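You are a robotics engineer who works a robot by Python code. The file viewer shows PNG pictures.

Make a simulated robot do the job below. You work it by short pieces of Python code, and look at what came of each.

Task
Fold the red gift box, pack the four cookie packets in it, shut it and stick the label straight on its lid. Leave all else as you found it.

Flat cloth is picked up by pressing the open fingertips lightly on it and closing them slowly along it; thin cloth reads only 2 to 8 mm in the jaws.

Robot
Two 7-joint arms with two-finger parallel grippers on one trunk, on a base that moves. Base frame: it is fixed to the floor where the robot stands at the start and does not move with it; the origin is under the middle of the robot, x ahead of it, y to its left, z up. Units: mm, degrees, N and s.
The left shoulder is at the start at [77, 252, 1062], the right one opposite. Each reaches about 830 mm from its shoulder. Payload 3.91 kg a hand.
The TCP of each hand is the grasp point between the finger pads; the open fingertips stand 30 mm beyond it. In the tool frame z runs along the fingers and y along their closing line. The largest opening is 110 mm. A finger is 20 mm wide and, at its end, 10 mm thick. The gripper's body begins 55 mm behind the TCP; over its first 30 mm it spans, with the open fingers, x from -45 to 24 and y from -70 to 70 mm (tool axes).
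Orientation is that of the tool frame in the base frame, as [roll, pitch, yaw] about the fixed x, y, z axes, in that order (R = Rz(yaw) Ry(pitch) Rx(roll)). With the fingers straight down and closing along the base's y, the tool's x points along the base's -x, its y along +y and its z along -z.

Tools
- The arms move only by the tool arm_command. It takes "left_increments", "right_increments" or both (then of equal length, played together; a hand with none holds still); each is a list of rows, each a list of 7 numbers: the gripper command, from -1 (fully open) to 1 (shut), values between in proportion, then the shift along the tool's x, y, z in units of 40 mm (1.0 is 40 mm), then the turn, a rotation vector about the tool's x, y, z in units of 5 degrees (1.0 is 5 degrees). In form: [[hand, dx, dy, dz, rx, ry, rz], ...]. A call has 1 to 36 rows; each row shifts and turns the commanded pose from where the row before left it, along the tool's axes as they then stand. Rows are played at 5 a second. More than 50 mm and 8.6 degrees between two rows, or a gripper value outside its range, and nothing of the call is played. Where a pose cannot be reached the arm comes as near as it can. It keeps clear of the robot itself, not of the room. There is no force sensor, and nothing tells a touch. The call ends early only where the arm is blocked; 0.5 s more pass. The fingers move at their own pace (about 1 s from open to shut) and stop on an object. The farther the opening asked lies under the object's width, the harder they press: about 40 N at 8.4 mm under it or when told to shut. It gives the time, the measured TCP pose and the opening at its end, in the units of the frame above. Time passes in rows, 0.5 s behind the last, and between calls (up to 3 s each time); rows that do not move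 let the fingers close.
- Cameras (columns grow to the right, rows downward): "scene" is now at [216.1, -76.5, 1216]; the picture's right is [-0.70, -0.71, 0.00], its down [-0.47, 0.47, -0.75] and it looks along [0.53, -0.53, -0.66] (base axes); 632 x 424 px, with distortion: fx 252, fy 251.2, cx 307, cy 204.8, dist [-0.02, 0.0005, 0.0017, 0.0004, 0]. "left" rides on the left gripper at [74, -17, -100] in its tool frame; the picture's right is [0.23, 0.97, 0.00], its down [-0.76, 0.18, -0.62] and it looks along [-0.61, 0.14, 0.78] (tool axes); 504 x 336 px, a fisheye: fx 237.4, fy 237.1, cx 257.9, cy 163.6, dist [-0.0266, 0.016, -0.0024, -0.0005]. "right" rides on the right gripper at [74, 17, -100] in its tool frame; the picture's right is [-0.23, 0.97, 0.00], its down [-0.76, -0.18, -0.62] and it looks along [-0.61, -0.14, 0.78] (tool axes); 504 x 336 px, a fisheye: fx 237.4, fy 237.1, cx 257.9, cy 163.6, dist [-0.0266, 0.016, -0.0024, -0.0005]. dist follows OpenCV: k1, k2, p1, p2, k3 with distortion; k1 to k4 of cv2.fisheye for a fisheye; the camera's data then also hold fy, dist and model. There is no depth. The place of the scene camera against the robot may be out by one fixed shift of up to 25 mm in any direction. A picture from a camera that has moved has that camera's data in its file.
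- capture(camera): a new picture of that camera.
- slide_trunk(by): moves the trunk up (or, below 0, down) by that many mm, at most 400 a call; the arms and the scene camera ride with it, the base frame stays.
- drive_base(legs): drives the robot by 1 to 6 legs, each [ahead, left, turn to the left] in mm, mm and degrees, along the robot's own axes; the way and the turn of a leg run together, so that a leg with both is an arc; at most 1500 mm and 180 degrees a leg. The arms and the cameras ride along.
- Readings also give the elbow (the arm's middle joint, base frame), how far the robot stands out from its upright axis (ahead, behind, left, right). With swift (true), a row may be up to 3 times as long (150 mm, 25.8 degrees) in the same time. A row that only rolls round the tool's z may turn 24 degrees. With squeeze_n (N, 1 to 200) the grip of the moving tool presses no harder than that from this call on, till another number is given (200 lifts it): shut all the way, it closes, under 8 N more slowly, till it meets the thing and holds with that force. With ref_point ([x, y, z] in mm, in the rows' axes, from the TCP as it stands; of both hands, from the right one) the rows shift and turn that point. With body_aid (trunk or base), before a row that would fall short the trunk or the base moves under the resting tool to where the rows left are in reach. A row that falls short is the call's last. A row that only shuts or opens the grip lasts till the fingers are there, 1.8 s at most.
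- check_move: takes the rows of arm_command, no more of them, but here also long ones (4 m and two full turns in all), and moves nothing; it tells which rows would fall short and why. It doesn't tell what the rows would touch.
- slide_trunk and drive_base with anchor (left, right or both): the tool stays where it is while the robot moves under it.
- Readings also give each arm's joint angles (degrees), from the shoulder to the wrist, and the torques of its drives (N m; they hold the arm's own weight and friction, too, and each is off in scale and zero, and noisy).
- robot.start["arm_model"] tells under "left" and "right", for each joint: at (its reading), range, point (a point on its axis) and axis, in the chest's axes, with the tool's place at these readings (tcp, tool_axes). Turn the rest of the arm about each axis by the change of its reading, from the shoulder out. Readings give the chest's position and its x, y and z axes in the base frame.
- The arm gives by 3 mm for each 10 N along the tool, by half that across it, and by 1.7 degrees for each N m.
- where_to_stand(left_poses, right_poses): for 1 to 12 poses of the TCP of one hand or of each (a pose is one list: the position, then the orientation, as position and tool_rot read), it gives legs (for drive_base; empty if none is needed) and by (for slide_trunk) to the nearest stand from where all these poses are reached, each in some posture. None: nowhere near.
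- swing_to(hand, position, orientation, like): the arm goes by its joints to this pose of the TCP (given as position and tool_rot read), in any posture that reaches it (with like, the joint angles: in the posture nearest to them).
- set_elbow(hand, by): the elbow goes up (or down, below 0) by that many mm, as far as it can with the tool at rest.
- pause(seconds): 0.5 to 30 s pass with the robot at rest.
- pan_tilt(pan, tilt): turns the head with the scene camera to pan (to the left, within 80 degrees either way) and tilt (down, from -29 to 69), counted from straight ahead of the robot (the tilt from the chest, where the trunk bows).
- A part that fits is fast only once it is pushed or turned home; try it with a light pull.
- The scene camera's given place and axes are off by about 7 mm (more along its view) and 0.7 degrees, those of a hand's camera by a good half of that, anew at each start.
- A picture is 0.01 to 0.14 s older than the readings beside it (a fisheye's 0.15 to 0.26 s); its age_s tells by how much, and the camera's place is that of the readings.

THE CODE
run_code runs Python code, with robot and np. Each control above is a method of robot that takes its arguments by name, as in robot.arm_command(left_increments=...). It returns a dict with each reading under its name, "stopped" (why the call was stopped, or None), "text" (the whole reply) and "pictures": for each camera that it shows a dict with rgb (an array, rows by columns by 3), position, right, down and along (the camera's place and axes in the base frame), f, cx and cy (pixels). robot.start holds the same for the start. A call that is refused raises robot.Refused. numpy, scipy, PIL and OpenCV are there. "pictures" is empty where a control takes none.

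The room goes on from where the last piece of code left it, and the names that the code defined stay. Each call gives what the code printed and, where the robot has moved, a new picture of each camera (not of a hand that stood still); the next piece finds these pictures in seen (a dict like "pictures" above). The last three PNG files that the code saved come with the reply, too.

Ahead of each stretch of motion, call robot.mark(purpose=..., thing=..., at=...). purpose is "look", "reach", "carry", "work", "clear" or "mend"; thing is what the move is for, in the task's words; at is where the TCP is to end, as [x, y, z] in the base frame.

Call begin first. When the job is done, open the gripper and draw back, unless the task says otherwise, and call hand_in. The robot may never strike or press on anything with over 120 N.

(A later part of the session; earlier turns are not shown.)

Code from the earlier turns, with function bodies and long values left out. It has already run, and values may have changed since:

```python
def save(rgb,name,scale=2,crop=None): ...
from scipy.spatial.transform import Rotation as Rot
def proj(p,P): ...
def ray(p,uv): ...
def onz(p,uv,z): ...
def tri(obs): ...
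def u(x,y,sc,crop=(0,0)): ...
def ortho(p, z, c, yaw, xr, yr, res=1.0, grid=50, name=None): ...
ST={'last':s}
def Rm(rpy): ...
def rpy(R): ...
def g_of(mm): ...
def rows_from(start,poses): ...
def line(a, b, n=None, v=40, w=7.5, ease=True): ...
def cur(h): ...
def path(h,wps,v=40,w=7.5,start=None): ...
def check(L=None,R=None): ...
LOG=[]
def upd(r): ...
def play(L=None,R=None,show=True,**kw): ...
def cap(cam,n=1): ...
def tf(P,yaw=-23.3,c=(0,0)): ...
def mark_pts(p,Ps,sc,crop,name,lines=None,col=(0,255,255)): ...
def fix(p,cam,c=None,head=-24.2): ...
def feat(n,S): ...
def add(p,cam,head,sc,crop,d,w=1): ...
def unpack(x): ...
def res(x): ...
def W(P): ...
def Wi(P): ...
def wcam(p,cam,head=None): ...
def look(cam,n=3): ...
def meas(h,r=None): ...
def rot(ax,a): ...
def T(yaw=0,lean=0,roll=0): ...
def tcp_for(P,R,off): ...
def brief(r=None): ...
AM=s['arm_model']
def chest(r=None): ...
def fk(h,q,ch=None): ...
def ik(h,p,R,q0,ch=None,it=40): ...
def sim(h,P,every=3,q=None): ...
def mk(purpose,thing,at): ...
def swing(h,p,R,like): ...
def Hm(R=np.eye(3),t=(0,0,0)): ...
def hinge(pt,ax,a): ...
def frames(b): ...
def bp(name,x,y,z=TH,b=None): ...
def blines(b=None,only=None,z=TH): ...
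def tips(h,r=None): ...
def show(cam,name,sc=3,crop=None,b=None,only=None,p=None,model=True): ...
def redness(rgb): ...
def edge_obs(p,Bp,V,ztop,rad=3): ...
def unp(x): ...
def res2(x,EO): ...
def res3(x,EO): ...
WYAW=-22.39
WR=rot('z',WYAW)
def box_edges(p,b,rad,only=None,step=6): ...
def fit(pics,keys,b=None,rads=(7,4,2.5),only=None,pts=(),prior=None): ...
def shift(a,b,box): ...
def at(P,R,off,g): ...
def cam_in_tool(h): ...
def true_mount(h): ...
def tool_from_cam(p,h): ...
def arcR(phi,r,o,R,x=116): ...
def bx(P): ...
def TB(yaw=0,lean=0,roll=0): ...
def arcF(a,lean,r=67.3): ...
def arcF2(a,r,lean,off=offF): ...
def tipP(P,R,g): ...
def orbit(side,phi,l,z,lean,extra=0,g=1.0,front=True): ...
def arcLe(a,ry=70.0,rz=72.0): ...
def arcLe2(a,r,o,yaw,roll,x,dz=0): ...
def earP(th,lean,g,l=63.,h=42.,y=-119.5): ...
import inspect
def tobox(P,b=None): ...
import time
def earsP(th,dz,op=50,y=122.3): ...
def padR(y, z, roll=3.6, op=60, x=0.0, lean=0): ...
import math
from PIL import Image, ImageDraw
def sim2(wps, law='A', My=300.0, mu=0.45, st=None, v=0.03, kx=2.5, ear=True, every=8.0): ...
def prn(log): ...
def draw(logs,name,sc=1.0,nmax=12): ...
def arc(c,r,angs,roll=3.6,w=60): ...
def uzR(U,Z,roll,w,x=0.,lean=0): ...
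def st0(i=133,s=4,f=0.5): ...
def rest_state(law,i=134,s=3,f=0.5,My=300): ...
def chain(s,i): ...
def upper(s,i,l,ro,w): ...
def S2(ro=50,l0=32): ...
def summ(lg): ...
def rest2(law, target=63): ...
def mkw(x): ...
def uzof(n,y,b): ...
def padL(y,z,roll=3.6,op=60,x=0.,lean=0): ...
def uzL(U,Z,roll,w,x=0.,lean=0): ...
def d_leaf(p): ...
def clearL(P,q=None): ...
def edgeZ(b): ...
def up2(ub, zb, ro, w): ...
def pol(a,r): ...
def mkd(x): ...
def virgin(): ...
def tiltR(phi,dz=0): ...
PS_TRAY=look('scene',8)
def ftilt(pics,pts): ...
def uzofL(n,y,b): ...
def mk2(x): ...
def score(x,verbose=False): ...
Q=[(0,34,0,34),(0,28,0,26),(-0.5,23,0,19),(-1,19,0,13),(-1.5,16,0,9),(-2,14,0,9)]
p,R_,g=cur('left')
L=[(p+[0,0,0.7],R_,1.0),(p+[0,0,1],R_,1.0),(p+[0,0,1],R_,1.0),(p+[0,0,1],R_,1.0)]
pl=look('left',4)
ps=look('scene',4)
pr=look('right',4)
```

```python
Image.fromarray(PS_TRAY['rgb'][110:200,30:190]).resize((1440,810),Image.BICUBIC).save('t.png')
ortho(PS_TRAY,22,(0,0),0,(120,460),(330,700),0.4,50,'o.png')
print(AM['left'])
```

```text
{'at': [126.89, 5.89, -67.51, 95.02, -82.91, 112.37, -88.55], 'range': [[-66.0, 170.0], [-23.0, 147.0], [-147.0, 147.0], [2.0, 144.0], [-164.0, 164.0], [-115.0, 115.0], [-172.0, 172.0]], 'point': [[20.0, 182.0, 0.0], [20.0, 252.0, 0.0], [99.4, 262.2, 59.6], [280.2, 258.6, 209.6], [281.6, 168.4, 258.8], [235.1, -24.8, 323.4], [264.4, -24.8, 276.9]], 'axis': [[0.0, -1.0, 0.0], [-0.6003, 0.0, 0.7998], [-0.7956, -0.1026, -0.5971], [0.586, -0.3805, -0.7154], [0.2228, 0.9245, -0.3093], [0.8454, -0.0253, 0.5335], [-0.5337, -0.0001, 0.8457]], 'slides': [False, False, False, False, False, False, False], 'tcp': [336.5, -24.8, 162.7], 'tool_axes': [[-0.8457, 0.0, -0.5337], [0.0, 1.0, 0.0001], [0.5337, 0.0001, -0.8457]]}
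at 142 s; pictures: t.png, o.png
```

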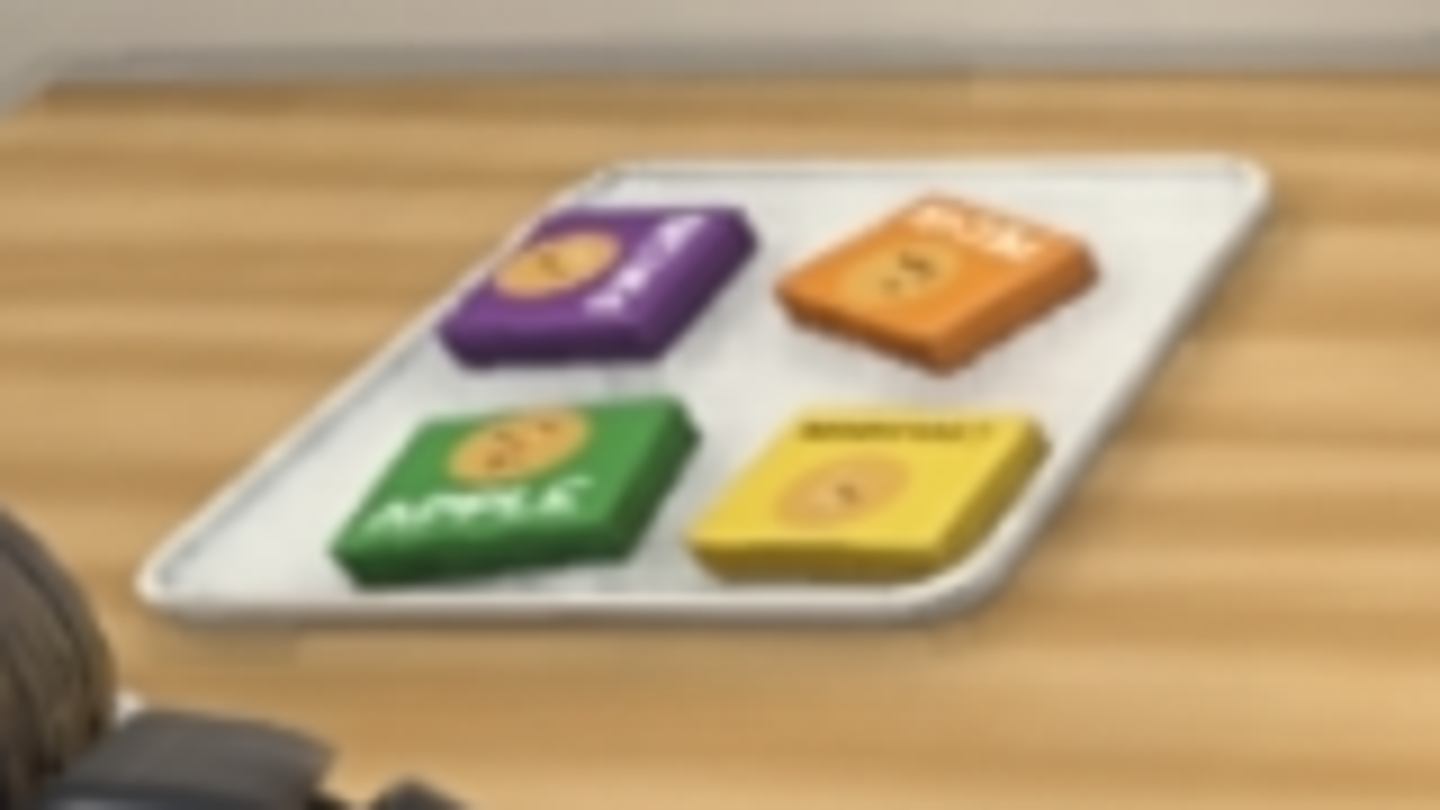

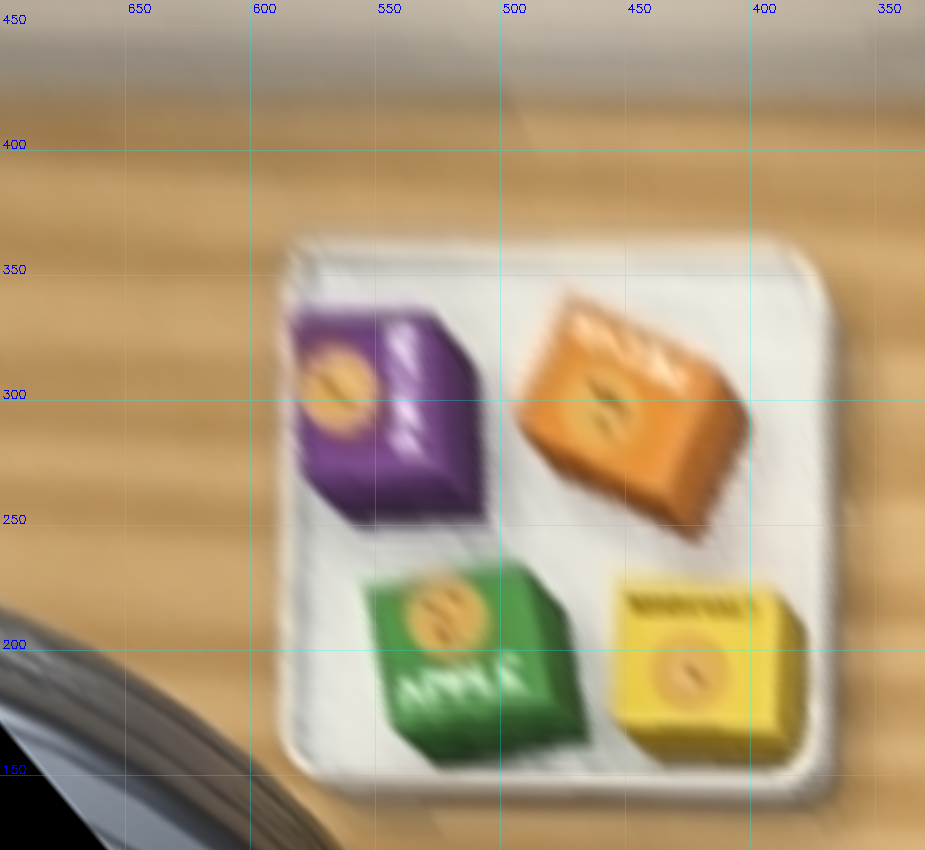

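```python
print({k:v for k,v in robot.start.items() if k not in('pictures','arm_model','text')})
print(sorted(set((r_['stands out'][0],) for r_ in LOG))[:3],[min(r_['stands out'][i] for r_ in LOG) for i in range(4)])
def pose_base(p,R_): return [float(v) for v in np.r_[W(p),Rot.from_matrix(WR@R_).as_euler('xyz',degrees=True)]]
PK={'yellow':(205,428,0),'green':(207,525,10),'orange':(310,461,-27),'purple':(312,561,3)}
P=[pose_base(np.array([x,y,35.]),T(a,0)) for x,y,a in PK.values()]
for nm,kw in[('left picks',dict(left_poses=P)),('right picks',dict(right_poses=P)),('left all',dict(left_poses=P+[pose_base(np.array([-82,-70,40.]),T(0,0))])),('right all',dict(right_poses=P+[pose_base(np.array([-82,-70,40.]),T(0,0))]))]:
    try: r=robot.where_to_stand(**kw); print(nm,r['text'][:400])
    except Exception as e: print(nm,e)
im=robot.start['pictures']['scene']['rgb']; Image.fromarray(im).resize((1264,848),Image.BICUBIC).save('t.png')
```

```text
{'stopped': None, 'clock': 0.0, 'left_position': [430.9, -24.8, 1030.9], 'left_tool_rot': [-179.9, -0.1, 179.9], 'left_opening': 110.0, 'left_joint angles': [126.9, 5.9, -67.5, 95.0, -82.9, 112.4, -88.6], 'left_joint torques': [18.44, 0.76, 6.84, -0.08, 0.05, -0.2, -0.03], 'left_elbow': [408.9, 259.2, 1101.7], 'right_position': [319.6, -415.5, 1028.9], 'right_tool_rot': [-180.0, 0.0, -179.9], 'right_opening': 109.8, 'right_joint angles': [30.1, 90.1, 35.0, 128.9, -67.9, 114.9, -136.2], 'right_joint torques': [6.47, 12.29, 5.85, -2.32, 0.0, -0.03, -0.05], 'right_elbow': [104.0, -586.2, 1075.8], 'trunk travel left (down, up)': [-325.0, 189.0], 'robot x, y, heading': [-0.1, 2.3, -0.1], 'stands out': [490.0, 311.0, 322.0, 652.0], 'chest position': [59.7, -0.3, 1072.6], 'chest axes': [[0.8457, 0.0, -0.5337], [0.0, 1.0, 0.0], [0.5337, 0.0, 0.8457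]], 'head pan, tilt': [-44.7, 41.5]}
[(379.0,), (479.0,), (493.0,)] [379.0, 310.0, 372.0, 314.0]
left picks legs: [[75.0, 375.0, 0.0], [0.0, 0.0, -60.0]]
by: 0.0
right picks legs: [[75.0, 450.0, 0.0], [0.0, 0.0, 60.0]]
by: 0.0
left all legs: [[75.0, 375.0, 0.0], [0.0, 0.0, -60.0]]
by: 0.0
right all legs: [[75.0, 450.0, 0.0], [0.0, 0.0, 60.0]]
by: 0.0
at 142 s; pictures: scene, t.png
```

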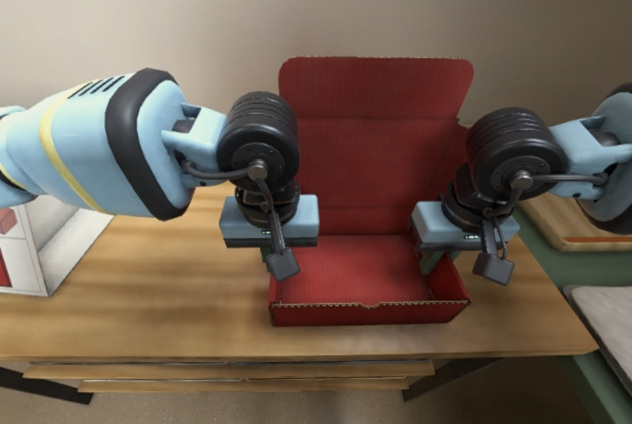

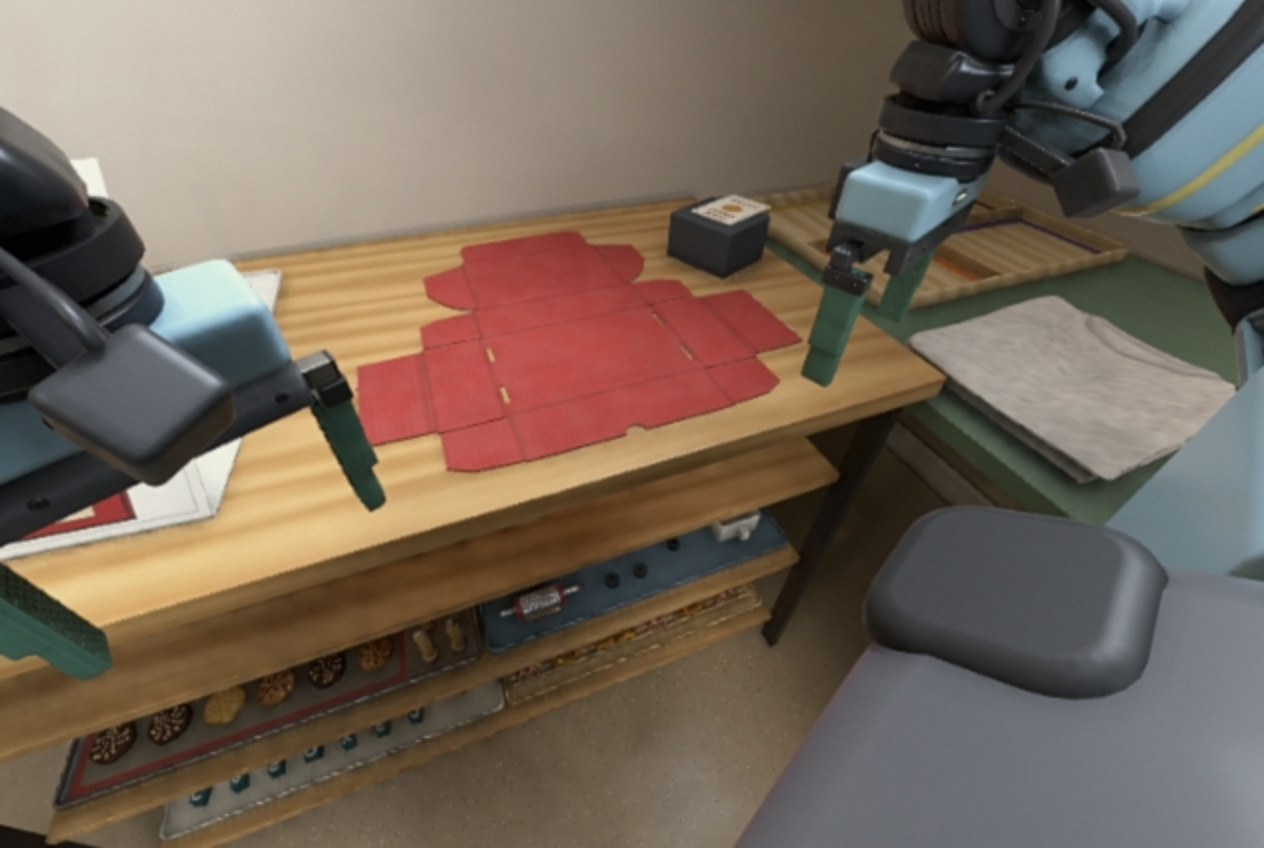

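```python
def stand_of(legs):
    x,y,hd=ST['last']['robot x, y, heading']
    for a,l,t in legs:
        x+=a*np.cos(np.radians(hd))-l*np.sin(np.radians(hd)); y+=a*np.sin(np.radians(hd))+l*np.cos(np.radians(hd)); hd+=t
    return np.round(np.r_[Wi([x,y,0])[:2],hd-WYAW],0)
print(stand_of([]))
for X in(250,300,350,400,450,500,600):
    for Y in(300,):
        r=robot.where_to_stand(left_poses=[pose_base(np.array([X,Y,35.]),T(0,0))]); 
        print(X,Y,r.get('legs'),r.get('by'),stand_of(r['legs']) if r.get('legs') is not None else r['text'])
for X in(200,230,260,290,320):
    r=robot.where_to_stand(left_poses=[pose_base(np.array([X,250,35.]),T(0,0))],right_poses=[pose_base(np.array([X,-250,35.]),T(0,0))]); 
    print('both',X,r.get('legs'),r.get('by'),stand_of(r['legs']) if r.get('legs') is not None else r['text'])
```

```text
[-527.    7.   -2.]
250 300 [[75.0, 0.0, 0.0], [0.0, 0.0, -30.0]] 0.0 [-452.    5.  -32.]
300 300 [[75.0, 75.0, 0.0], [0.0, 0.0, -60.0]] 0.0 [-450.   80.  -62.]
350 300 [[75.0, 225.0, 0.0], [0.0, 0.0, -60.0]] 0.0 [-445.  230.  -62.]
400 300 [[75.0, 225.0, 0.0], [0.0, 0.0, -60.0]] 0.0 [-445.  230.  -62.]
450 300 None None legs: None
by: None
500 300 None None legs: None
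by: None
600 300 None None legs: None
by: None
both 200 [[75.0, 0.0, 0.0]] -100.0 [-452.    5.   -2.]
both 230 [[75.0, 0.0, 0.0]] -100.0 [-452.    5.   -2.]
both 260 None None legs: None
by: None
both 290 None None legs: None
by: None
both 320 None None legs: None
by: None
at 142 s; pictures: scene
```

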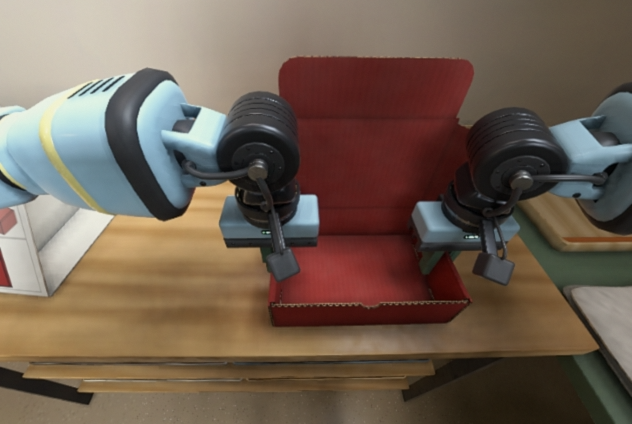

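```python
def chest_at(x,y,hd,dz=0):
    tl=32.2-0.07*dz; Rz=rot('z',hd); return np.array([x,y,233+dz])+Rz@np.array([60-0.15*dz,0,0]),Rz@rot('y',tl)
print(chest_at(-527,7,-2),chest())
def segd(a,b,f,n=14): return min(f(a+(b-a)*t) for t in np.linspace(0,1,n))
def ik_el(h,p,R_,q0,ch,zel=None,it=60):
    # IK with the elbow drawn toward height zel
    q=np.array(q0,float); rg=np.array(AM[h]['range'])
    for k in range(it):
        a,Ra,pts,axs=fk(h,q,ch); e=np.r_[p-a,200*Rot.from_matrix(R_@Ra.T).as_rotvec()]
        J=np.r_[np.cross(axs,a-pts).T,200*axs.T]; Jp=J.T@np.linalg.inv(J@J.T+25*np.eye(6)); N=np.eye(7)-Jp@J; dq=Jp@e
        if zel is not None and k<it-6:
            g=np.r_[np.cross(axs[:3],pts[3]-pts[:3])[:,2],np.zeros(4)]; gn=N@g; dq=dq+gn*np.clip((zel-pts[3][2])/(gn@g+400),-0.1/(np.abs(gn).max()+1e-6),0.1/(np.abs(gn).max()+1e-6))*0.7
        q=np.clip(q+np.degrees(dq)*min(1,0.3/max(1e-9,np.abs(dq).max())),rg[:,0]+4,rg[:,1]-4)
    a,Ra,pts,axs=fk(h,q,ch); return q,np.linalg.norm(p-a)+3*np.degrees(np.linalg.norm(Rot.from_matrix(R_@Ra.T).as_rotvec())),pts
qL=np.array(ST['last']['left_joint angles'])
def evalstand(x,y,hd,dz,zel,lean=0,verbose=False):
    ch=chest_at(x,y,hd,dz); q=qL; out=[]
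    seq=[('box',(-82,-120,40),0,0),('box2',(-82,-20,40),0,0),('up',(-60,120,170),0,0),('mid',(100,270,170),0,lean)]+[(k,(a,b_,35),c,lean) for k,(a,b_,c) in PK.items()]
    for nm,p,yw,ln in seq:
        q,e,pts=ik_el('left',np.array(p,float),T(yw,ln),q,ch,zel,it=40)
        c=min(segd(pts[1],pts[3],d_leaf),segd(pts[3],pts[5],d_leaf)); rg=np.array(AM['left']['range']); mg=np.minimum(q-rg[:,0],rg[:,1]-q).min()
        out.append((c,e,mg))
        if verbose: print(nm,np.round(q),'err %.0f clear %.0f'%(e,c),'elb',np.round(pts[3]),'sh',np.round(pts[1]))
    o=np.array(out); return o[:,0].min(),o[:,1].max(),o[:,2].min()
for x,y,hd in[(-470,250,-45),(-470,330,-45),(-470,250,-60),(-470,330,-60),(-470,170,-60)]:
    for dz,zel in[(0,380),(100,420),(170,420),(170,480)]:
        print(x,y,hd,dz,zel,np.round(evalstand(x,y,hd,dz,zel)),np.round(evalstand(x,y,hd,dz,zel,15)))
```

```text
(array([-467.04,    4.91,  233.  ]), array([[ 0.85,  0.03,  0.53],
       [-0.03,  1.  , -0.02],
       [-0.53,  0.  ,  0.85]])) (array([-464.16,    6.49,  234.2 ]), array([[ 0.85,  0.03,  0.53],
       [-0.03,  1.  , -0.02],
       [-0.53, -0.  ,  0.85]]))
-470 250 -45 0 380 [23. 42.  4.] [22. 34.  4.]
-470 250 -45 100 420 [47. 41.  4.] [41. 31.  4.]
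-470 250 -45 170 420 [63. 58.  4.] [43. 35.  4.]
-470 250 -45 170 480 [63. 55.  4.] [50. 45.  4.]
-470 330 -45 0 380 [ 0. 27.  4.] [21. 16.  4.]
-470 330 -45 100 420 [45. 16.  4.] [17. 10.  4.]
-470 330 -45 170 420 [63. 31.  4.] [52. 20.  4.]
-470 330 -45 170 480 [63. 50.  4.] [55. 50.  4.]
-470 250 -60 0 380 [35. 60.  4.] [17. 51.  4.]
-470 250 -60 100 420 [67. 66.  4.] [37. 52.  4.]
-470 250 -60 170 420 [69. 77.  4.] [39. 56.  4.]
-470 250 -60 170 480 [102.  83.   4.] [63. 63.  4.]
-470 330 -60 0 380 [49. 35.  4.] [23. 23.  4.]
-470 330 -60 100 420 [74. 36.  4.] [45. 18.  4.]
-470 330 -60 170 420 [77. 36.  4.] [47.  9.  4.]
-470 330 -60 170 480 [106.  39.   4.] [70. 28.  4.]
-470 170 -60 0 380 [10. 93.  4.] [ 0. 88.  4.]
-470 170 -60 100 420 [ 52. 131.   4.] [ 31. 131.   4.]
-470 170 -60 170 420 [ 39. 124.   4.] [ 34. 117.   4.]
-470 170 -60 170 480 [ 41. 121.   4.] [ 54. 118.   4.]
at 142 s; pictures: none, as the robot has not moved
```

```python
evalstand(-470,330,-60,170,480,0,True)
def d_lid(p,by=-70,bx_=-82):
    return np.linalg.norm([p[0]-(bx_+82),max(0,abs(p[1]-by)-177),max(0,p[2]-300)])
qR=np.array(ST['last']['right_joint angles'])
def evalR(x,y,hd,dz,zel,lean=0,verbose=False,by=-70,ld=0):
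    ch=chest_at(x,y,hd,dz); q=qR; out=[]
    seq=[('box',(-82,by-50,40),0,0),('box2',(-82,by+50,40),0,0),('up',(-80,by+200,170),0,0),('mid',(100,270,170),0,lean)]+[(k,(a,b_,35),c,lean) for k,(a,b_,c) in PK.items()]
    for nm,p,yw,ln in seq:
        q,e,pts=ik_el('right',np.array(p,float),T(yw+ld,ln),q,ch,zel,it=40)
        c=min(segd(pts[1],pts[3],d_leaf),segd(pts[3],pts[5],d_leaf)); c2=min(segd(pts[1],pts[3],lambda p:d_lid(p,by)),segd(pts[3],pts[5],lambda p:d_lid(p,by)))
        rg=np.array(AM['right']['range']); mg=np.minimum(q-rg[:,0],rg[:,1]-q).min(); out.append((c,c2,e,mg))
        if verbose: print(nm,np.round(q),'err %.0f leaf %.0f lid %.0f'%(e,c,c2),'elb',np.round(pts[3]),'sh',np.round(pts[1]))
    o=np.array(out); return o[:,0].min(),o[:,1].min(),o[:,2].max(),o[:,3].min()
print(AM['right']['range'])
evalR(-460,380,50,0,300,0,True); evalR(-460,380,50,150,420,0,True)
```

```text
box [ 119.    3. -143.   65.  -50.   48.  -79.] err 22 clear 277 elb [-58. 122. 421.] sh [-225.  410.  396.]
box2 [ 125.   17. -143.   94.  -72.   41.  -58.] err 14 clear 256 elb [  2. 173. 456.] sh [-225.  410.  396.]
up [ 138.   53. -130.  128.  -87.   67.  -51.] err 0 clear 205 elb [ 94. 359. 480.] sh [-225.  410.  396.]
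mid [ 36. 100. -30. 124. -89.  73. -91.] err 0 clear 133 elb [ 67. 564. 447.] sh [-225.  410.  396.]
yellow [  10.  109.  -48.   99.  -68.   32. -131.] err 0 clear 113 elb [ 71. 539. 480.] sh [-225.  410.  396.]
green [  37.  110.  -79.   95.  -60.   31. -140.] err 0 clear 106 elb [ 45. 588. 480.] sh [-225.  410.  396.]
orange [  -1.   97.  -27.   68.  -59.   50. -168.] err 39 clear 131 elb [ 80. 545. 413.] sh [-225.  410.  396.]
purple [  -2.  101.  -47.   60.  -29.   44. -168.] err 28 clear 138 elb [ 79. 546. 427.] sh [-225.  410.  396.]
[[-66.0, 170.0], [-23.0, 147.0], [-147.0, 147.0], [2.0, 144.0], [-164.0, 164.0], [-115.0, 115.0], [-172.0, 172.0]]
box [ 140.  143.  -77.  128.  -95.  110. -168.] err 318 leaf 235 lid 7 elb [-199.  -50.  154.] sh [-218.  277.  222.]
box2 [ 123.  143.  -88.  140.  -89.   92. -168.] err 304 leaf 235 lid 13 elb [-205.  -57.  219.] sh [-218.  277.  222.]
up [ 130.  143.  -51.  140.  -55.  111. -130.] err 102 leaf 235 lid 89 elb [-212.  -57.  209.] sh [-218.  277.  222.]
mid [  94.  115.  -43.  126.  -68.   99. -113.] err 0 leaf 157 lid 17 elb [-43.   3. 300.] sh [-218.  277.  222.]
yellow [ 166.   74. -142.  102.  -81.   78. -108.] err 1 leaf 115 lid 73 elb [ 85. 149. 282.] sh [-218.  277.  222.]
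green [ 151.   58. -131.   91.  -75.   74. -114.] err 0 leaf 92 lid 147 elb [106. 243. 300.] sh [-218.  277.  222.]
orange [ 152.   57. -140.   70.  -66.   74. -101.] err 0 leaf 133 lid 146 elb [106. 242. 300.] sh [-218.  277.  222.]
purple [ 144.   39. -143.   52.  -51.   72. -134.] err 0 leaf 55 lid 215 elb [ 99. 350. 300.] sh [-218.  277.  222.]
box [  89.  143. -129.  107.  -81.   39. -168.] err 95 leaf 330 lid 35 elb [-217.  -63.  454.] sh [-231.  261.  376.]
box2 [  81.  143. -128.  125.  -99.   31. -157.] err 41 leaf 330 lid 68 elb [-208.  -53.  488.] sh [-231.  261.  376.]
up [  97.  143.  -95.  140.  -94.   73. -132.] err 96 leaf 277 lid 46 elb [-214.  -67.  437.] sh [-231.  261.  376.]
mid [  86.  110.  -74.  129.  -88.   79. -110.] err 0 leaf 157 lid 98 elb [-31.  -3. 420.] sh [-231.  261.  376.]
yellow [ 130.   63. -143.   91.  -81.   53. -109.] err 1 leaf 117 lid 147 elb [ 97. 201. 404.] sh [-231.  261.  376.]
green [ 125.   46. -143.   79.  -68.   51. -120.] err 1 leaf 109 lid 206 elb [ 99. 303. 410.] sh [-231.  261.  376.]
orange [ 119.   47. -143.   55.  -53.   56. -109.] err 2 leaf 134 lid 194 elb [101. 296. 381.] sh [-231.  261.  376.]
purple [ 107.   28. -143.   24.  -38.   66. -146.] err 1 leaf 65 lid 243 elb [ 69. 401. 327.] sh [-231.  261.  376.]
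at 142 s; pictures: none, as the robot has not moved
```

```python
def manifold(h,p,R_,q0,ch,step=4.,nmax=70):
    rg=np.array(AM[h]['range']); q,e,pts=ik_el(h,p,R_,q0,ch,None,it=60)
    if e>3: return []
    out=[(q,pts)]
    for sg in(1,-1):
        qq=q.copy(); nv=None; o=[]
        for k in range(nmax):
            a,Ra,pts,axs=fk(h,qq,ch); J=np.r_[np.cross(axs,a-pts).T,200*axs.T]; v=np.linalg.svd(J)[2][-1]
            if nv is None: v=v*sg*np.sign(np.cross(axs[:3],pts[3]-pts[:3])[:,2]@v[:3]+1e-9)
            elif v@nv<0: v=-v
            nv=v; qq=qq+v*step
            for _ in range(2):
                a,Ra,pts,axs=fk(h,qq,ch); J=np.r_[np.cross(axs,a-pts).T,200*axs.T]; qq=qq+np.degrees(np.linalg.pinv(J)@np.r_[p-a,200*Rot.from_matrix(R_@Ra.T).as_rotvec()])
            if (qq[:6]<rg[:6,0]+3).any() or (qq[:6]>rg[:6,1]-3).any(): break
            o.append((qq.copy(),fk(h,qq,ch)[2]))
        out=out+o if sg==1 else o[::-1]+out
    return out
def armclear(pts,f): return min(segd(pts[1],pts[3],f,8),segd(pts[3],pts[5],f,12))
def bestL(x,y,hd,dz,lean=0,verbose=False):
    ch=chest_at(x,y,hd,dz); res=[]
    for k,(a,b_,c) in PK.items():
        q0=np.array([130,50,-100,70,-80,80,-90.])
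        M=manifold('left',np.array([a,b_,35.]),T(c,lean),q0,ch,step=6,nmax=25)
        if not M: res.append(-1); continue
        cs=[armclear(p_,d_leaf) for q,p_ in M]; i=int(np.argmax(cs)); res.append(round(cs[i]))
        if verbose: print(k,np.round(M[i][0]),np.round(M[i][1][3]),round(cs[i]))
    return res
for x,y,hd in[(-450,300,-20),(-450,380,-20),(-450,250,-35),(-450,350,-35),(-450,250,-50),(-450,350,-50)]:
    for dz in(60,180): print(x,y,hd,dz,bestL(x,y,hd,dz),bestL(x,y,hd,dz,15))
```

```text
-450 300 -20 60 [59, 43, -1, 43] [39, 21, 59, 48]
-450 300 -20 180 [79, 72, -1, -1] [54, 48, -1, 74]
-450 380 -20 60 [67, 58, -1, 47] [47, 40, 62, 60]
-450 380 -20 180 [78, 79, -1, -1] [58, 55, -1, 77]
-450 250 -35 60 [24, 50, -1, 41] [0, 43, -1, 11]
-450 250 -35 180 [83, 66, -1, 95] [51, 35, -1, 86]
-450 350 -35 60 [63, 27, 73, 60] [40, 2, 62, 39]
-450 350 -35 180 [98, 85, -1, 107] [67, 56, 108, 100]
-450 250 -50 60 [96, 94, -1, 108] [67, 64, -1, 105]
-450 250 -50 180 [106, 108, -1, -1] [75, 78, -1, 117]
-450 350 -50 60 [90, 97, 27, 108] [67, 69, 102, 110]
-450 350 -50 180 [91, 106, 131, 114] [61, 77, 108, 110]
at 142 s; pictures: none, as the robot has not moved
```

```python
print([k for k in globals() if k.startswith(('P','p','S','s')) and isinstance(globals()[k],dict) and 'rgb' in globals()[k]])
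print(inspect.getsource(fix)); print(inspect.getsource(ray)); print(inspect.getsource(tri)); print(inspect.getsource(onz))
p0=wcam(robot.start['pictures']['scene'],'scene',head=0.)
print(np.round(p0['position']),np.round(PS_TRAY['position']))
im=Image.new('RGB',(1500,1000))
im.paste(Image.fromarray(p0['rgb'][50:300,0:160]).resize((640,1000),Image.BICUBIC),(0,0))
psn=look('scene',4); im.paste(Image.fromarray(psn['rgb'][60:310,0:160]).resize((640,1000),Image.BICUBIC),(700,0)); im.save('t.png')
```

```text
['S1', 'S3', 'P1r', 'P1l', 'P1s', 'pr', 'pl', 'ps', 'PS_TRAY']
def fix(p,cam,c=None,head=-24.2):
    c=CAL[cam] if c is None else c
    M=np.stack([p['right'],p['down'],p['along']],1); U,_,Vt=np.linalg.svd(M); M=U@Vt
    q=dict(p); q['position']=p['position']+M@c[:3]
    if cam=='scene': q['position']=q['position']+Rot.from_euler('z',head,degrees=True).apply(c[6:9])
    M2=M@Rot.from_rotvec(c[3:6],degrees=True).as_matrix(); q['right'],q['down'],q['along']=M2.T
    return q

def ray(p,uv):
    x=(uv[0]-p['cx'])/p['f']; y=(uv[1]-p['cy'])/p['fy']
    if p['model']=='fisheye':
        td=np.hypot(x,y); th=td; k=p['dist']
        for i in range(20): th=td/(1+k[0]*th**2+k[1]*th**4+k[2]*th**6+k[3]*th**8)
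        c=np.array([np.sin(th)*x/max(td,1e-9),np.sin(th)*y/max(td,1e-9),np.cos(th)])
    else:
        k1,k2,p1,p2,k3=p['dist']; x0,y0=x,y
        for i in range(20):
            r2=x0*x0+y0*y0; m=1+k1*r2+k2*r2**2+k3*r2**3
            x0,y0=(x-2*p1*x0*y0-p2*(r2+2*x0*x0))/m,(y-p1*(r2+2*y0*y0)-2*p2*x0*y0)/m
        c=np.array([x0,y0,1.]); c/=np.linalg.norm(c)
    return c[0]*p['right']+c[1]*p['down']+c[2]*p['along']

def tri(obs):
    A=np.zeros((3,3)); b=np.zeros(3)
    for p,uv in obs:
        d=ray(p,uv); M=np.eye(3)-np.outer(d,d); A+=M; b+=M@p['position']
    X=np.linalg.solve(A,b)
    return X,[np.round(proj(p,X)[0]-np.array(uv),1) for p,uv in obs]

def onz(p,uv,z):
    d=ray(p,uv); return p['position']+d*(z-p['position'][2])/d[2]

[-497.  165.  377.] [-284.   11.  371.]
at 142 s; pictures: t.png
```

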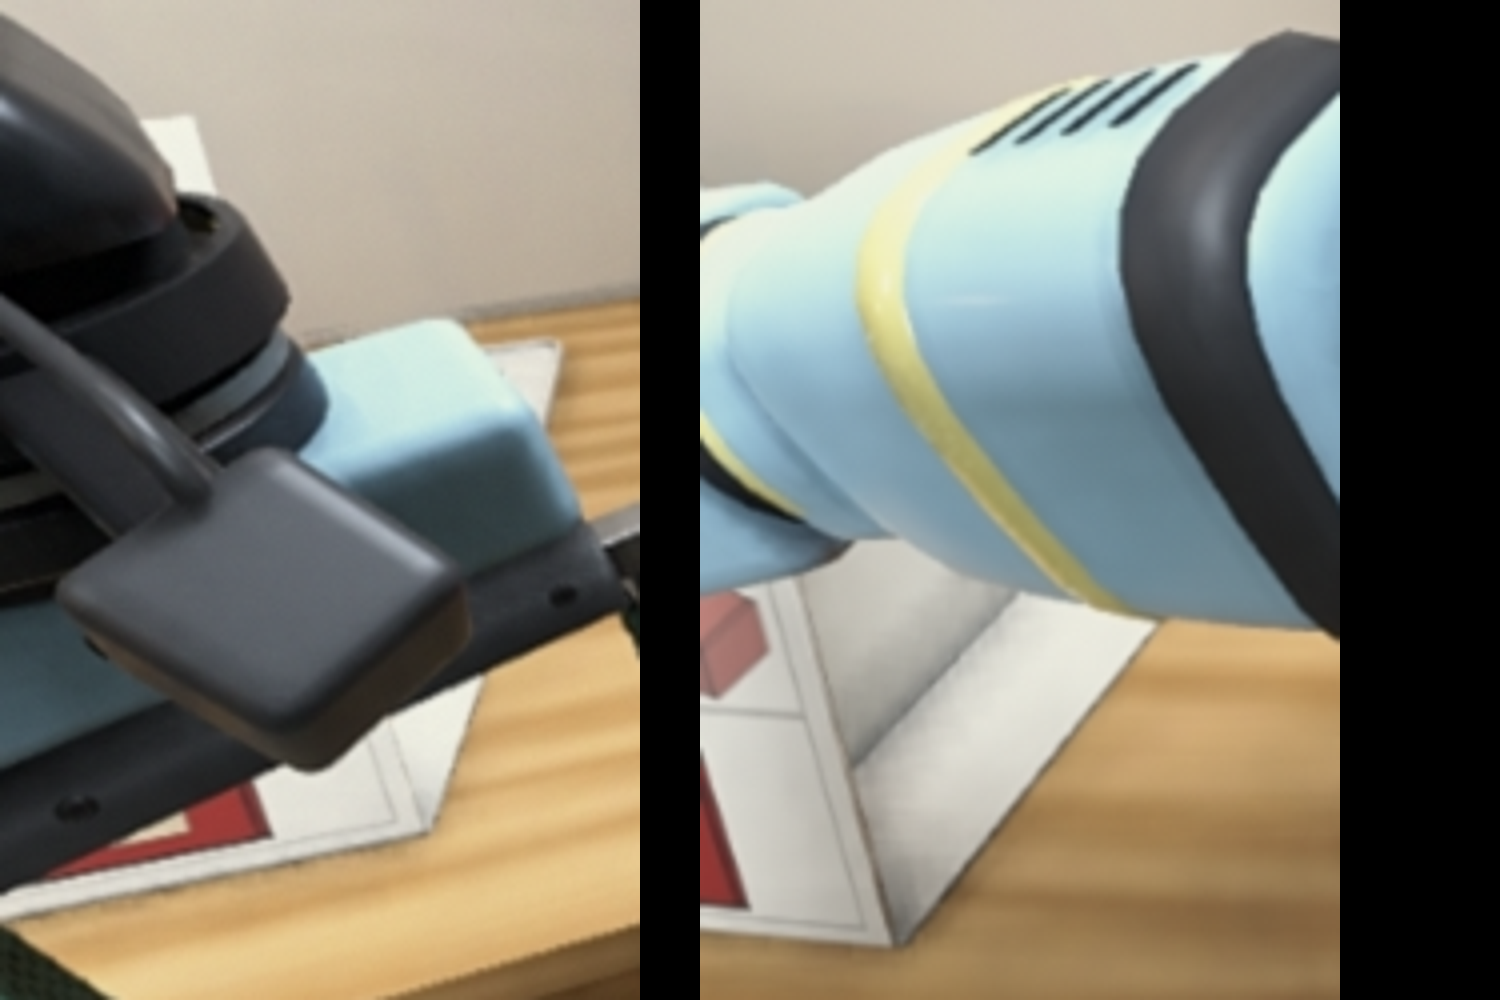

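```python
a=onz(psn,(49,296),1); b_=onz(PS_TRAY,(122,207),2); print(a,b_,onz(p0,(107.5,258),1))
d=ray(p0,(48,79.3)); n=np.cross(b_-a,[0,0,1.]); t=((a-p0['position'])@n)/(d@n); print('top',p0['position']+t*d)
im=Image.new('RGB',(1900,850))
for i,k in enumerate(['S1','S3','P1s']):
    p_=globals()[k]; print(k,np.round(p_['position']),np.round(p_['along'],2)); im.paste(Image.fromarray(p_['rgb']),(633*i,0))
for i,k in enumerate(['P1r','P1l']): im.paste(Image.fromarray(globals()[k]['rgb']),(633*i,430))
im.paste(Image.fromarray(robot.start['pictures']['left']['rgb']),(1266,430))
im.save('t.png')
```

```text
[-114.78  401.61    1.  ] [ 72.51 377.8    2.  ] [-115.95  398.86    1.  ]
top [ 26.6  383.64 265.79]
S1 [ 260.   10. 1249.] [ 0.9   0.08 -0.42]
S3 [ 212.  -31. 1183.] [ 0.43 -0.18 -0.88]
P1s [-284.   12.  375.] [ 0.7  -0.02 -0.72]
at 142 s; pictures: t.png
```

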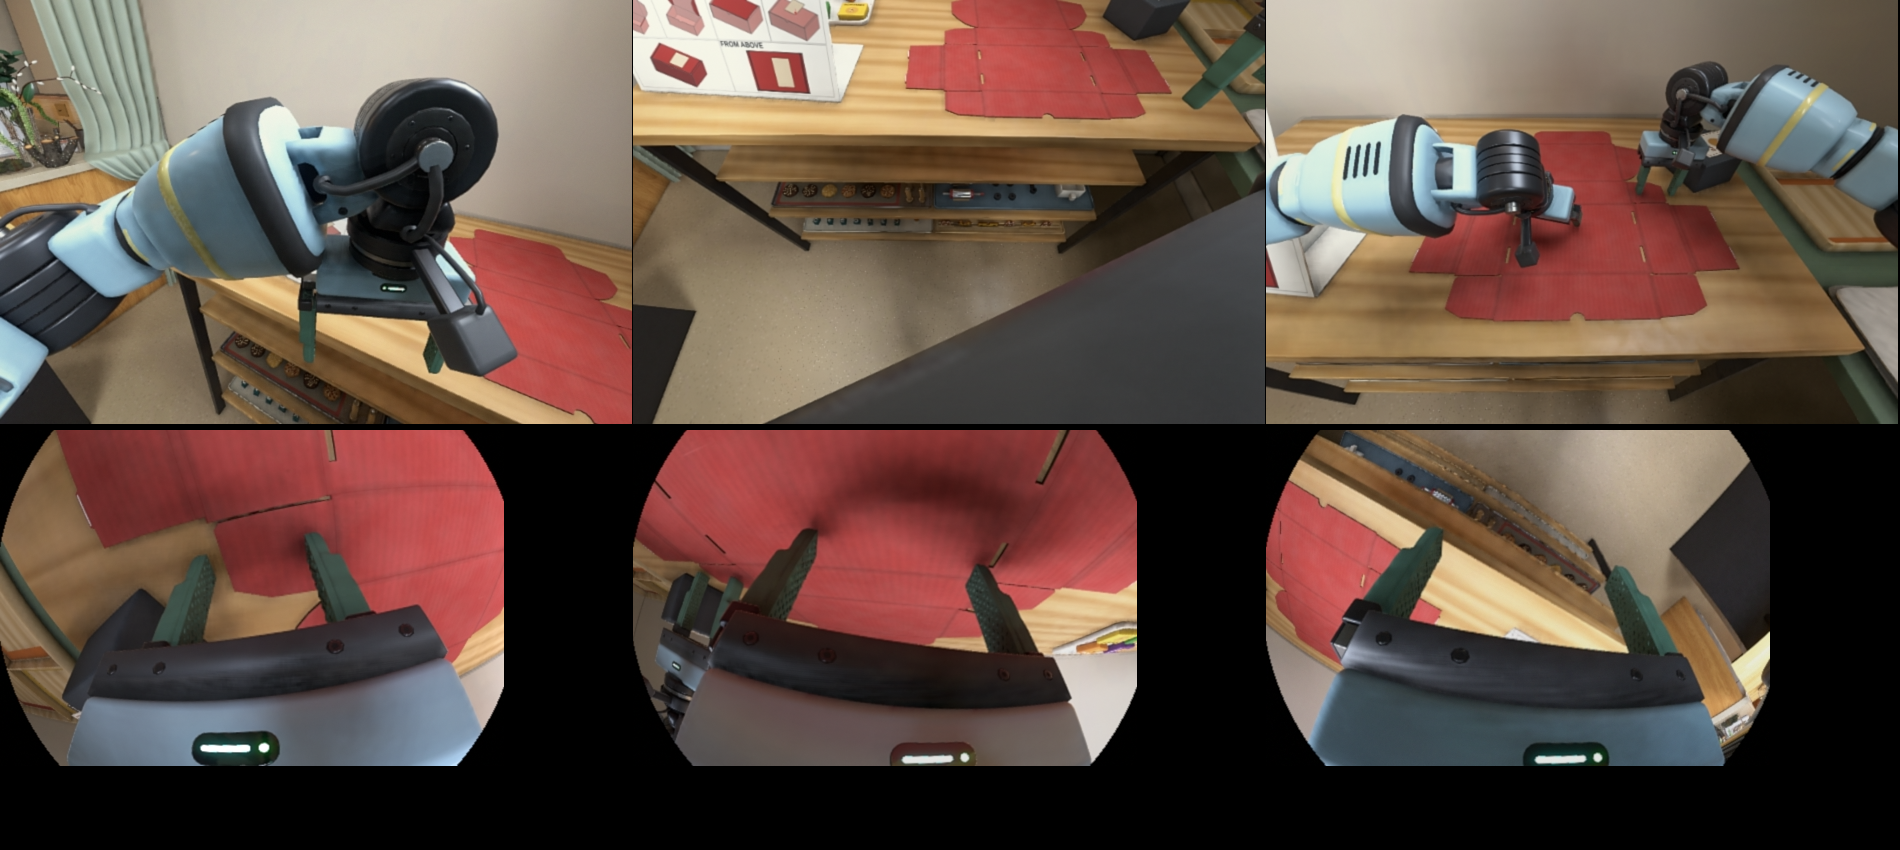

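```python
LO=np.array([-115,401.]); LD=np.array([np.cos(np.radians(-7.2)),np.sin(np.radians(-7.2))]); LW=np.array([-LD[1],LD[0]])
def d_leafN(P):
    P=np.atleast_2d(P); a=(P[:,:2]-LO)@LD; w=(P[:,:2]-LO)@LW; q=np.c_[a,P[:,2]]; ds=[]
    for s0,s1 in((np.array([0,0.]),np.array([145,268.])),(np.array([145,268.]),np.array([190,0.]))):
        t=np.clip((q-s0)@(s1-s0)/((s1-s0)@(s1-s0)),0,1); ds.append(np.linalg.norm(q-s0-t[:,None]*(s1-s0),axis=1))
    ins=(q[:,1]<268)&(a>q[:,1]*145/268)&(a<190-q[:,1]*45/268)
    return np.hypot(np.where(ins,0,np.minimum(*ds)),np.maximum(0,np.maximum(-w,w-440)))
def d_leaf(p): return float(d_leafN(np.array(p))[0])
TU=np.linspace(0,1,7); TF=np.array([0,.15,.3,.45,.55,.65,.8,1]); RF=np.array([66,55,48,62,70,70,45,55.])
def spheres(h,q,ch):
    p,R_,pts,_=fk(h,q,ch); s,e,w=pts[1],pts[3],pts[5]; sg=-1 if h=='left' else 1
    loc=np.array([[0,0,-140],[0,0,-110],[-12,38,-78],[-12,-38,-78],[74,17*sg,-105],[0,0,-25]],float)
    return np.r_[s+(e-s)*TU[:,None],e+(w-e)*TF[:,None],p+loc@R_.T],np.r_[np.full(7,64.),RF,[48,48,42,42,26,45]],p,R_,pts
def clr(h,q,ch):
    C,r_,*_=spheres(h,q,ch); return (d_leafN(C)-r_).min()
from scipy.optimize import minimize
def fkfast_setup(h):
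    m=AM[h]; return np.array(m['point'],float),np.array([np.array(a)/np.linalg.norm(a) for a in m['axis']]),np.array(m['at'])
_FK={h:fkfast_setup(h) for h in('left','right')}
def fk(h,q,ch=None):
    PT,AX,A0=_FK[h]; m=AM[h]; R=np.eye(3); t=np.zeros(3); pts=np.empty((7,3)); axs=np.empty((7,3))
    for i in range(7):
        pt=PT[i]; x,y,z=AX[i]; pts[i]=R@pt+t; axs[i]=R@AX[i]; an=math.radians(q[i]-A0[i]); c,s=math.cos(an),math.sin(an); C=1-c
        Q=np.array([[c+x*x*C,x*y*C-z*s,x*z*C+y*s],[y*x*C+z*s,c+y*y*C,y*z*C-x*s],[z*x*C-y*s,z*y*C+x*s,c+z*z*C]]); t=R@(pt-Q@pt)+t; R=R@Q
    cp,cR=ch or chest()
    return cR@(R@np.array(m['tcp'])+t)+cp,cR@R@np.array(m['tool_axes']).T,pts@cR.T+cp,axs@cR.T
def bestpose(h,tip,yaw,ch,q0s,maxlean=25,mg=10):
    # fingers close along direction yaw+90; the tool may lean about that line
    rg=np.array(AM[h]['range']); yd=np.array([-np.sin(np.radians(yaw)),np.cos(np.radians(yaw)),0]); xd=np.array([yd[1],-yd[0],0]); best=None
    def con(x):
        p,R_,_,_=fk(h,x[:7]*50,ch); return np.r_[(p+R_[:,2]*22-tip)/100,R_[:,1]@xd,R_[2,1]]
    def ine(x):
        C,r_,p,R_,_=spheres(h,x[:7]*50,ch); return np.r_[(d_leafN(C)-r_)/100-x[7],-R_[2,2]-np.cos(np.radians(maxlean)),R_[:,1]@yd]
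    for q0 in q0s:
        so=minimize(lambda x:-x[7],np.r_[np.array(q0)/50,0],method='SLSQP',bounds=[((a+mg)/50,(b_-mg)/50) for a,b_ in rg]+[(-1,0.8)],constraints=[{'type':'eq','fun':con},{'type':'ineq','fun':ine}],options={'maxiter':40,'ftol':1e-4})
        if np.abs(con(so.x)).max()<0.02 and ine(so.x).min()>-0.02 and(best is None or so.x[7]>best[0]/100): best=(so.x[7]*100,so.x[:7]*50)
    return best
Q0S=[[130,60,-120,70,-70,60,-100],[60,100,-70,80,-60,50,-130]]
t0=time.time()
for x,y,hd in[(-450,220,-30),(-450,320,-30),(-450,160,-45),(-450,260,-45),(-450,160,-60),(-450,260,-60)]:
    for dz in(100,180):
        ch=chest_at(x,y,hd,dz); o=[]
        for k,(a,b_,c) in PK.items():
            o.append([ (lambda r:round(r[0]) if r else None)(bestpose('left',np.array([a,b_,12.]),c+dy,ch,Q0S)) for dy in(0,90)])
        print(x,y,hd,dz,o,round(time.time()-t0))
```

```text
-450 220 -30 100 [[12, 15], [30, -6], [None, 54], [1, 43]] 2
-450 220 -30 180 [[46, 29], [29, 17], [None, 45], [20, 19]] 3
-450 320 -30 100 [[26, 28], [9, 14], [3, 33], [24, 34]] 5
-450 320 -30 180 [[49, 35], [37, 27], [None, 43], [40, 31]] 7
-450 160 -45 100 [[46, 65], [7, 62], [80, 80], [-24, 51]] 8
-450 160 -45 180 [[45, 65], [22, 62], [None, 51], [-8, 42]] 10
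-450 260 -45 100 [[78, 59], [50, 60], [None, -1], [43, 70]] 12
-450 260 -45 180 [[57, 65], [41, 62], [None, 61], [44, 52]] 14
-450 160 -60 100 [[28, 0], [-16, 62], [80, 80], [None, 35]] 16
-450 160 -60 180 [[48, 65], [6, 59], [80, 80], [None, 80]] 18
-450 260 -60 100 [[77, 65], [40, 62], [None, 80], [28, 66]] 20
-450 260 -60 180 [[80, 65], [55, 62], [69, 80], [80, 80]] 22
at 142 s; pictures: none, as the robot has not moved
```

```python
def d_lidN(P,bp=None):
    x,y,yw=bp or BP; Q=(np.atleast_2d(P)-[x,y,0])@rot('z',yw)
    d1=np.sqrt((Q[:,0]-81)**2+np.maximum(0,np.abs(Q[:,1])-114)**2+np.maximum(0,Q[:,2]-300)**2)
    d2=np.sqrt((Q[:,0]-81)**2+np.maximum(0,np.abs(Q[:,1])-178)**2+np.maximum(0,np.maximum(Q[:,2]-215,110-Q[:,2]))**2)
    return np.minimum(d1,d2)
BP=(-82,-70,0)
def clr2(h,q,ch):
    C,r_,*_=spheres(h,q,ch); a=d_leafN(C)-r_; b_=d_lidN(C)-r_; return a.min(),b_[:15].min(),b_[15:].min()
def bestpose2(h,p,R_,ch,q0s,mg=12):
    rg=np.array(AM[h]['range']); best=None
    def con(x):
        a,Ra,_,_=fk(h,x[:7]*50,ch); return np.r_[(a-p)/100,Rot.from_matrix(Ra@R_.T).as_rotvec()]
    def ine(x):
        C,r_,*_=spheres(h,x[:7]*50,ch); return np.r_[(d_leafN(C)-r_)[:14]/100-x[7],(d_lidN(C)-r_)[:13]/100-x[7]]
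    for q0 in q0s:
        so=minimize(lambda x:-x[7],np.r_[np.array(q0)/50,0],method='SLSQP',bounds=[((a+mg)/50,(b_-mg)/50) for a,b_ in rg]+[(-1,1.5)],constraints=[{'type':'eq','fun':con},{'type':'ineq','fun':ine}],options={'maxiter':50,'ftol':1e-4})
        if np.abs(con(so.x)).max()<0.02 and ine(so.x).min()>-0.02 and(best is None or so.x[7]>best[0]/100): best=(so.x[7]*100,so.x[:7]*50)
    return best
def tipw(P,R_): return np.array(P,float)-R_[:,2]*22
def placeP(bp,x,y,lean,z=10): 
    R_=T(bp[2],lean); return tipw(rot('z',bp[2])@np.array([x,y,z])+[bp[0],bp[1],0],R_),R_
for st_ in[(-450,260,-55),(-450,300,-60)]:
  ch=chest_at(*st_,180)
  for BP in[(-82,-70,0),(-70,-70,-25),(-60,0,-25)]:
    o=[]
    for x,y,ln in[(38,-50,12),(38,50,12),(-28,-50,0),(-28,50,0)]:
        r=bestpose2('left',*placeP(BP,x,y,ln),ch,[[120,20,-120,90,-70,60,-60],[100,30,-90,90,-70,80,-60]]); o.append((round(r[0]),np.round(r[1]).astype(int).tolist()) if r else None)
    print(st_,BP,o)
  for k,ln in[('yellow',0),('green',0),('green',-10),('orange',12),('purple',12)]:
    a,b_,c=PK[k]
    for dy in(0,90):
        R_=T(c+dy,ln if dy==0 else 12); r=bestpose2('left',tipw([a,b_,12],R_),R_,ch,Q0S); print('  ',k,dy,(round(r[0]),np.round(r[1]).astype(int).tolist(),np.round(fk('left',r[1],ch)[2][3])) if r else None)
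```

```text
(-450, 260, -55) (-82, -70, 0) [(-20, [115, 7, -135, 79, -86, 55, -54]), (-37, [106, 29, -119, 103, -111, 69, -43]), (-3, [116, 6, -135, 81, -73, 48, -59]), (-20, [89, 32, -97, 105, -112, 78, -48])]
(-450, 260, -55) (-70, -70, -25) [(19, [115, 8, -135, 82, -90, 50, -74]), (20, [93, 36, -101, 100, -120, 74, -78]), (34, [117, 7, -135, 86, -76, 47, -79]), (34, [91, 36, -99, 104, -110, 75, -78])]
(-450, 260, -55) (-60, 0, -25) [(2, [117, 18, -135, 98, -103, 51, -64]), (16, [90, 47, -101, 113, -125, 76, -76]), (16, [118, 17, -135, 102, -90, 47, -68]), (30, [89, 47, -99, 117, -115, 75, -76])]
   yellow 0 (70, [-16, 119, -40, 99, -34, 17, -160], array([ 91., 452., 510.]))
   yellow 90 (81, [-37, 135, -35, 100, -12, 14, -77], array([104., 340., 508.]))
   green 0 (49, [15, 111, -69, 92, -40, 24, -160], array([ 60., 531., 495.]))
   green 90 (78, [-48, 135, -47, 94, 48, 24, -128], array([113., 336., 472.]))
   green 0 (53, [34, 105, -77, 82, -46, 44, -160], array([ 52., 557., 462.]))
   green 90 (78, [-48, 135, -47, 94, 48, 24, -128], array([113., 336., 472.]))
   orange 0 None
   orange 90 (119, [-41, 125, -29, 76, -14, 24, -109], array([113., 387., 470.]))
   purple 0 (45, [76, 102, -107, 72, -68, 35, -160], array([ 36., 584., 421.]))
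   purple 90 (100, [-36, 109, -27, 61, -28, 39, -83], array([101., 470., 437.]))
(-450, 300, -60) (-82, -70, 0) [(-17, [114, 9, -135, 74, -83, 55, -57]), (-30, [87, 35, -93, 100, -121, 85, -51]), (-1, [115, 7, -135, 76, -70, 49, -61]), (-19, [89, 33, -96, 102, -111, 77, -48])]
(-450, 300, -60) (-70, -70, -25) [(23, [114, 10, -135, 77, -87, 51, -77]), (20, [93, 37, -100, 97, -119, 74, -78]), (62, [62, 11, -49, 81, -142, 103, -99]), (34, [91, 37, -98, 101, -109, 75, -78])]
(-450, 300, -60) (-60, 0, -25) [(5, [117, 20, -135, 94, -100, 51, -65]), (15, [89, 48, -99, 110, -124, 76, -75]), (49, [59, 24, -54, 98, -135, 103, -91]), (29, [88, 48, -98, 114, -113, 75, -75])]
   yellow 0 (75, [-13, 119, -45, 101, -31, 15, -160], array([103., 449., 515.]))
   yellow 90 (83, [-35, 133, -37, 102, -13, 13, -73], array([110., 344., 510.]))
   green 0 (56, [17, 112, -75, 96, -36, 20, -160], array([ 77., 530., 504.]))
   green 90 (81, [-43, 131, -49, 97, 44, 20, -124], array([118., 352., 482.]))
   green 0 (64, [34, 107, -82, 86, -41, 40, -160], array([ 70., 557., 475.]))
   green 90 (81, [-43, 131, -49, 97, 44, 20, -124], array([118., 352., 482.]))
   orange 0 None
   orange 90 (122, [-36, 122, -33, 79, -20, 23, -103], array([120., 399., 476.]))
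   purple 0 (64, [56, 105, -98, 77, -57, 27, -160], array([ 62., 577., 448.]))
   purple 90 (105, [-26, 108, -39, 66, -27, 37, -81], array([112., 476., 449.]))
at 142 s; pictures: none, as the robot has not moved
```

```python
BP=(600,-900,0)
Q0R=[[130,60,-120,70,-70,60,-100],[60,100,-70,80,-60,50,-100]]
for st_ in[(-450,380,30),(-450,460,30),(-450,300,45),(-450,380,45),(-450,300,60),(-450,380,60)]:
  for dz in(0,180):
    ch=chest_at(*st_,dz); o=[]
    for k in PK:
        a,b_,c=PK[k]; oo=[]
        for dy,ln in((0,0),(0,20),(90,0),(90,20)):
            R_=T(c+dy,ln); r=bestpose2('right',tipw([a,b_,12],R_),R_,ch,Q0R); oo.append(round(r[0]) if r else None)
        o.append(oo)
    print(st_,dz,o)
```

```text
(-450, 380, 30) 0 [[62, 23, None, None], [36, 2, None, None], [54, 55, None, None], [None, 7, None, None]]
(-450, 380, 30) 180 [[53, 16, None, None], [19, -4, 19, None], [None, 4, None, None], [None, None, None, None]]
(-450, 460, 30) 0 [[55, 15, None, None], [38, 0, None, 51], [56, 56, None, None], [-43, 25, None, None]]
(-450, 460, 30) 180 [[52, 12, None, None], [36, 2, 36, None], [None, 48, None, None], [None, 16, None, None]]
(-450, 300, 45) 0 [[78, 37, None, None], [55, 17, None, None], [104, 79, None, None], [None, 46, None, None]]
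(-450, 300, 45) 180 [[74, 31, None, None], [43, 12, None, None], [None, 60, None, None], [None, None, None, None]]
(-450, 380, 45) 0 [[71, 30, None, None], [57, 17, None, None], [87, 79, None, None], [4, 49, None, None]]
(-450, 380, 45) 180 [[74, 29, None, None], [56, 17, None, None], [79, 77, None, None], [None, 55, None, None]]
(-450, 300, 60) 0 [[80, 39, None, None], [69, 26, None, None], [102, 91, None, None], [31, 61, None, None]]
(-450, 300, 60) 180 [[85, 39, None, None], [69, 27, None, None], [108, 91, None, None], [None, 72, None, None]]
(-450, 380, 60) 0 [[69, 27, None, None], [55, 20, None, None], [60, 62, None, None], [8, 34, None, None]]
(-450, 380, 60) 180 [[79, 33, None, None], [72, 28, None, None], [99, 93, None, None], [58, 81, None, None]]
at 142 s; pictures: none, as the robot has not moved
```

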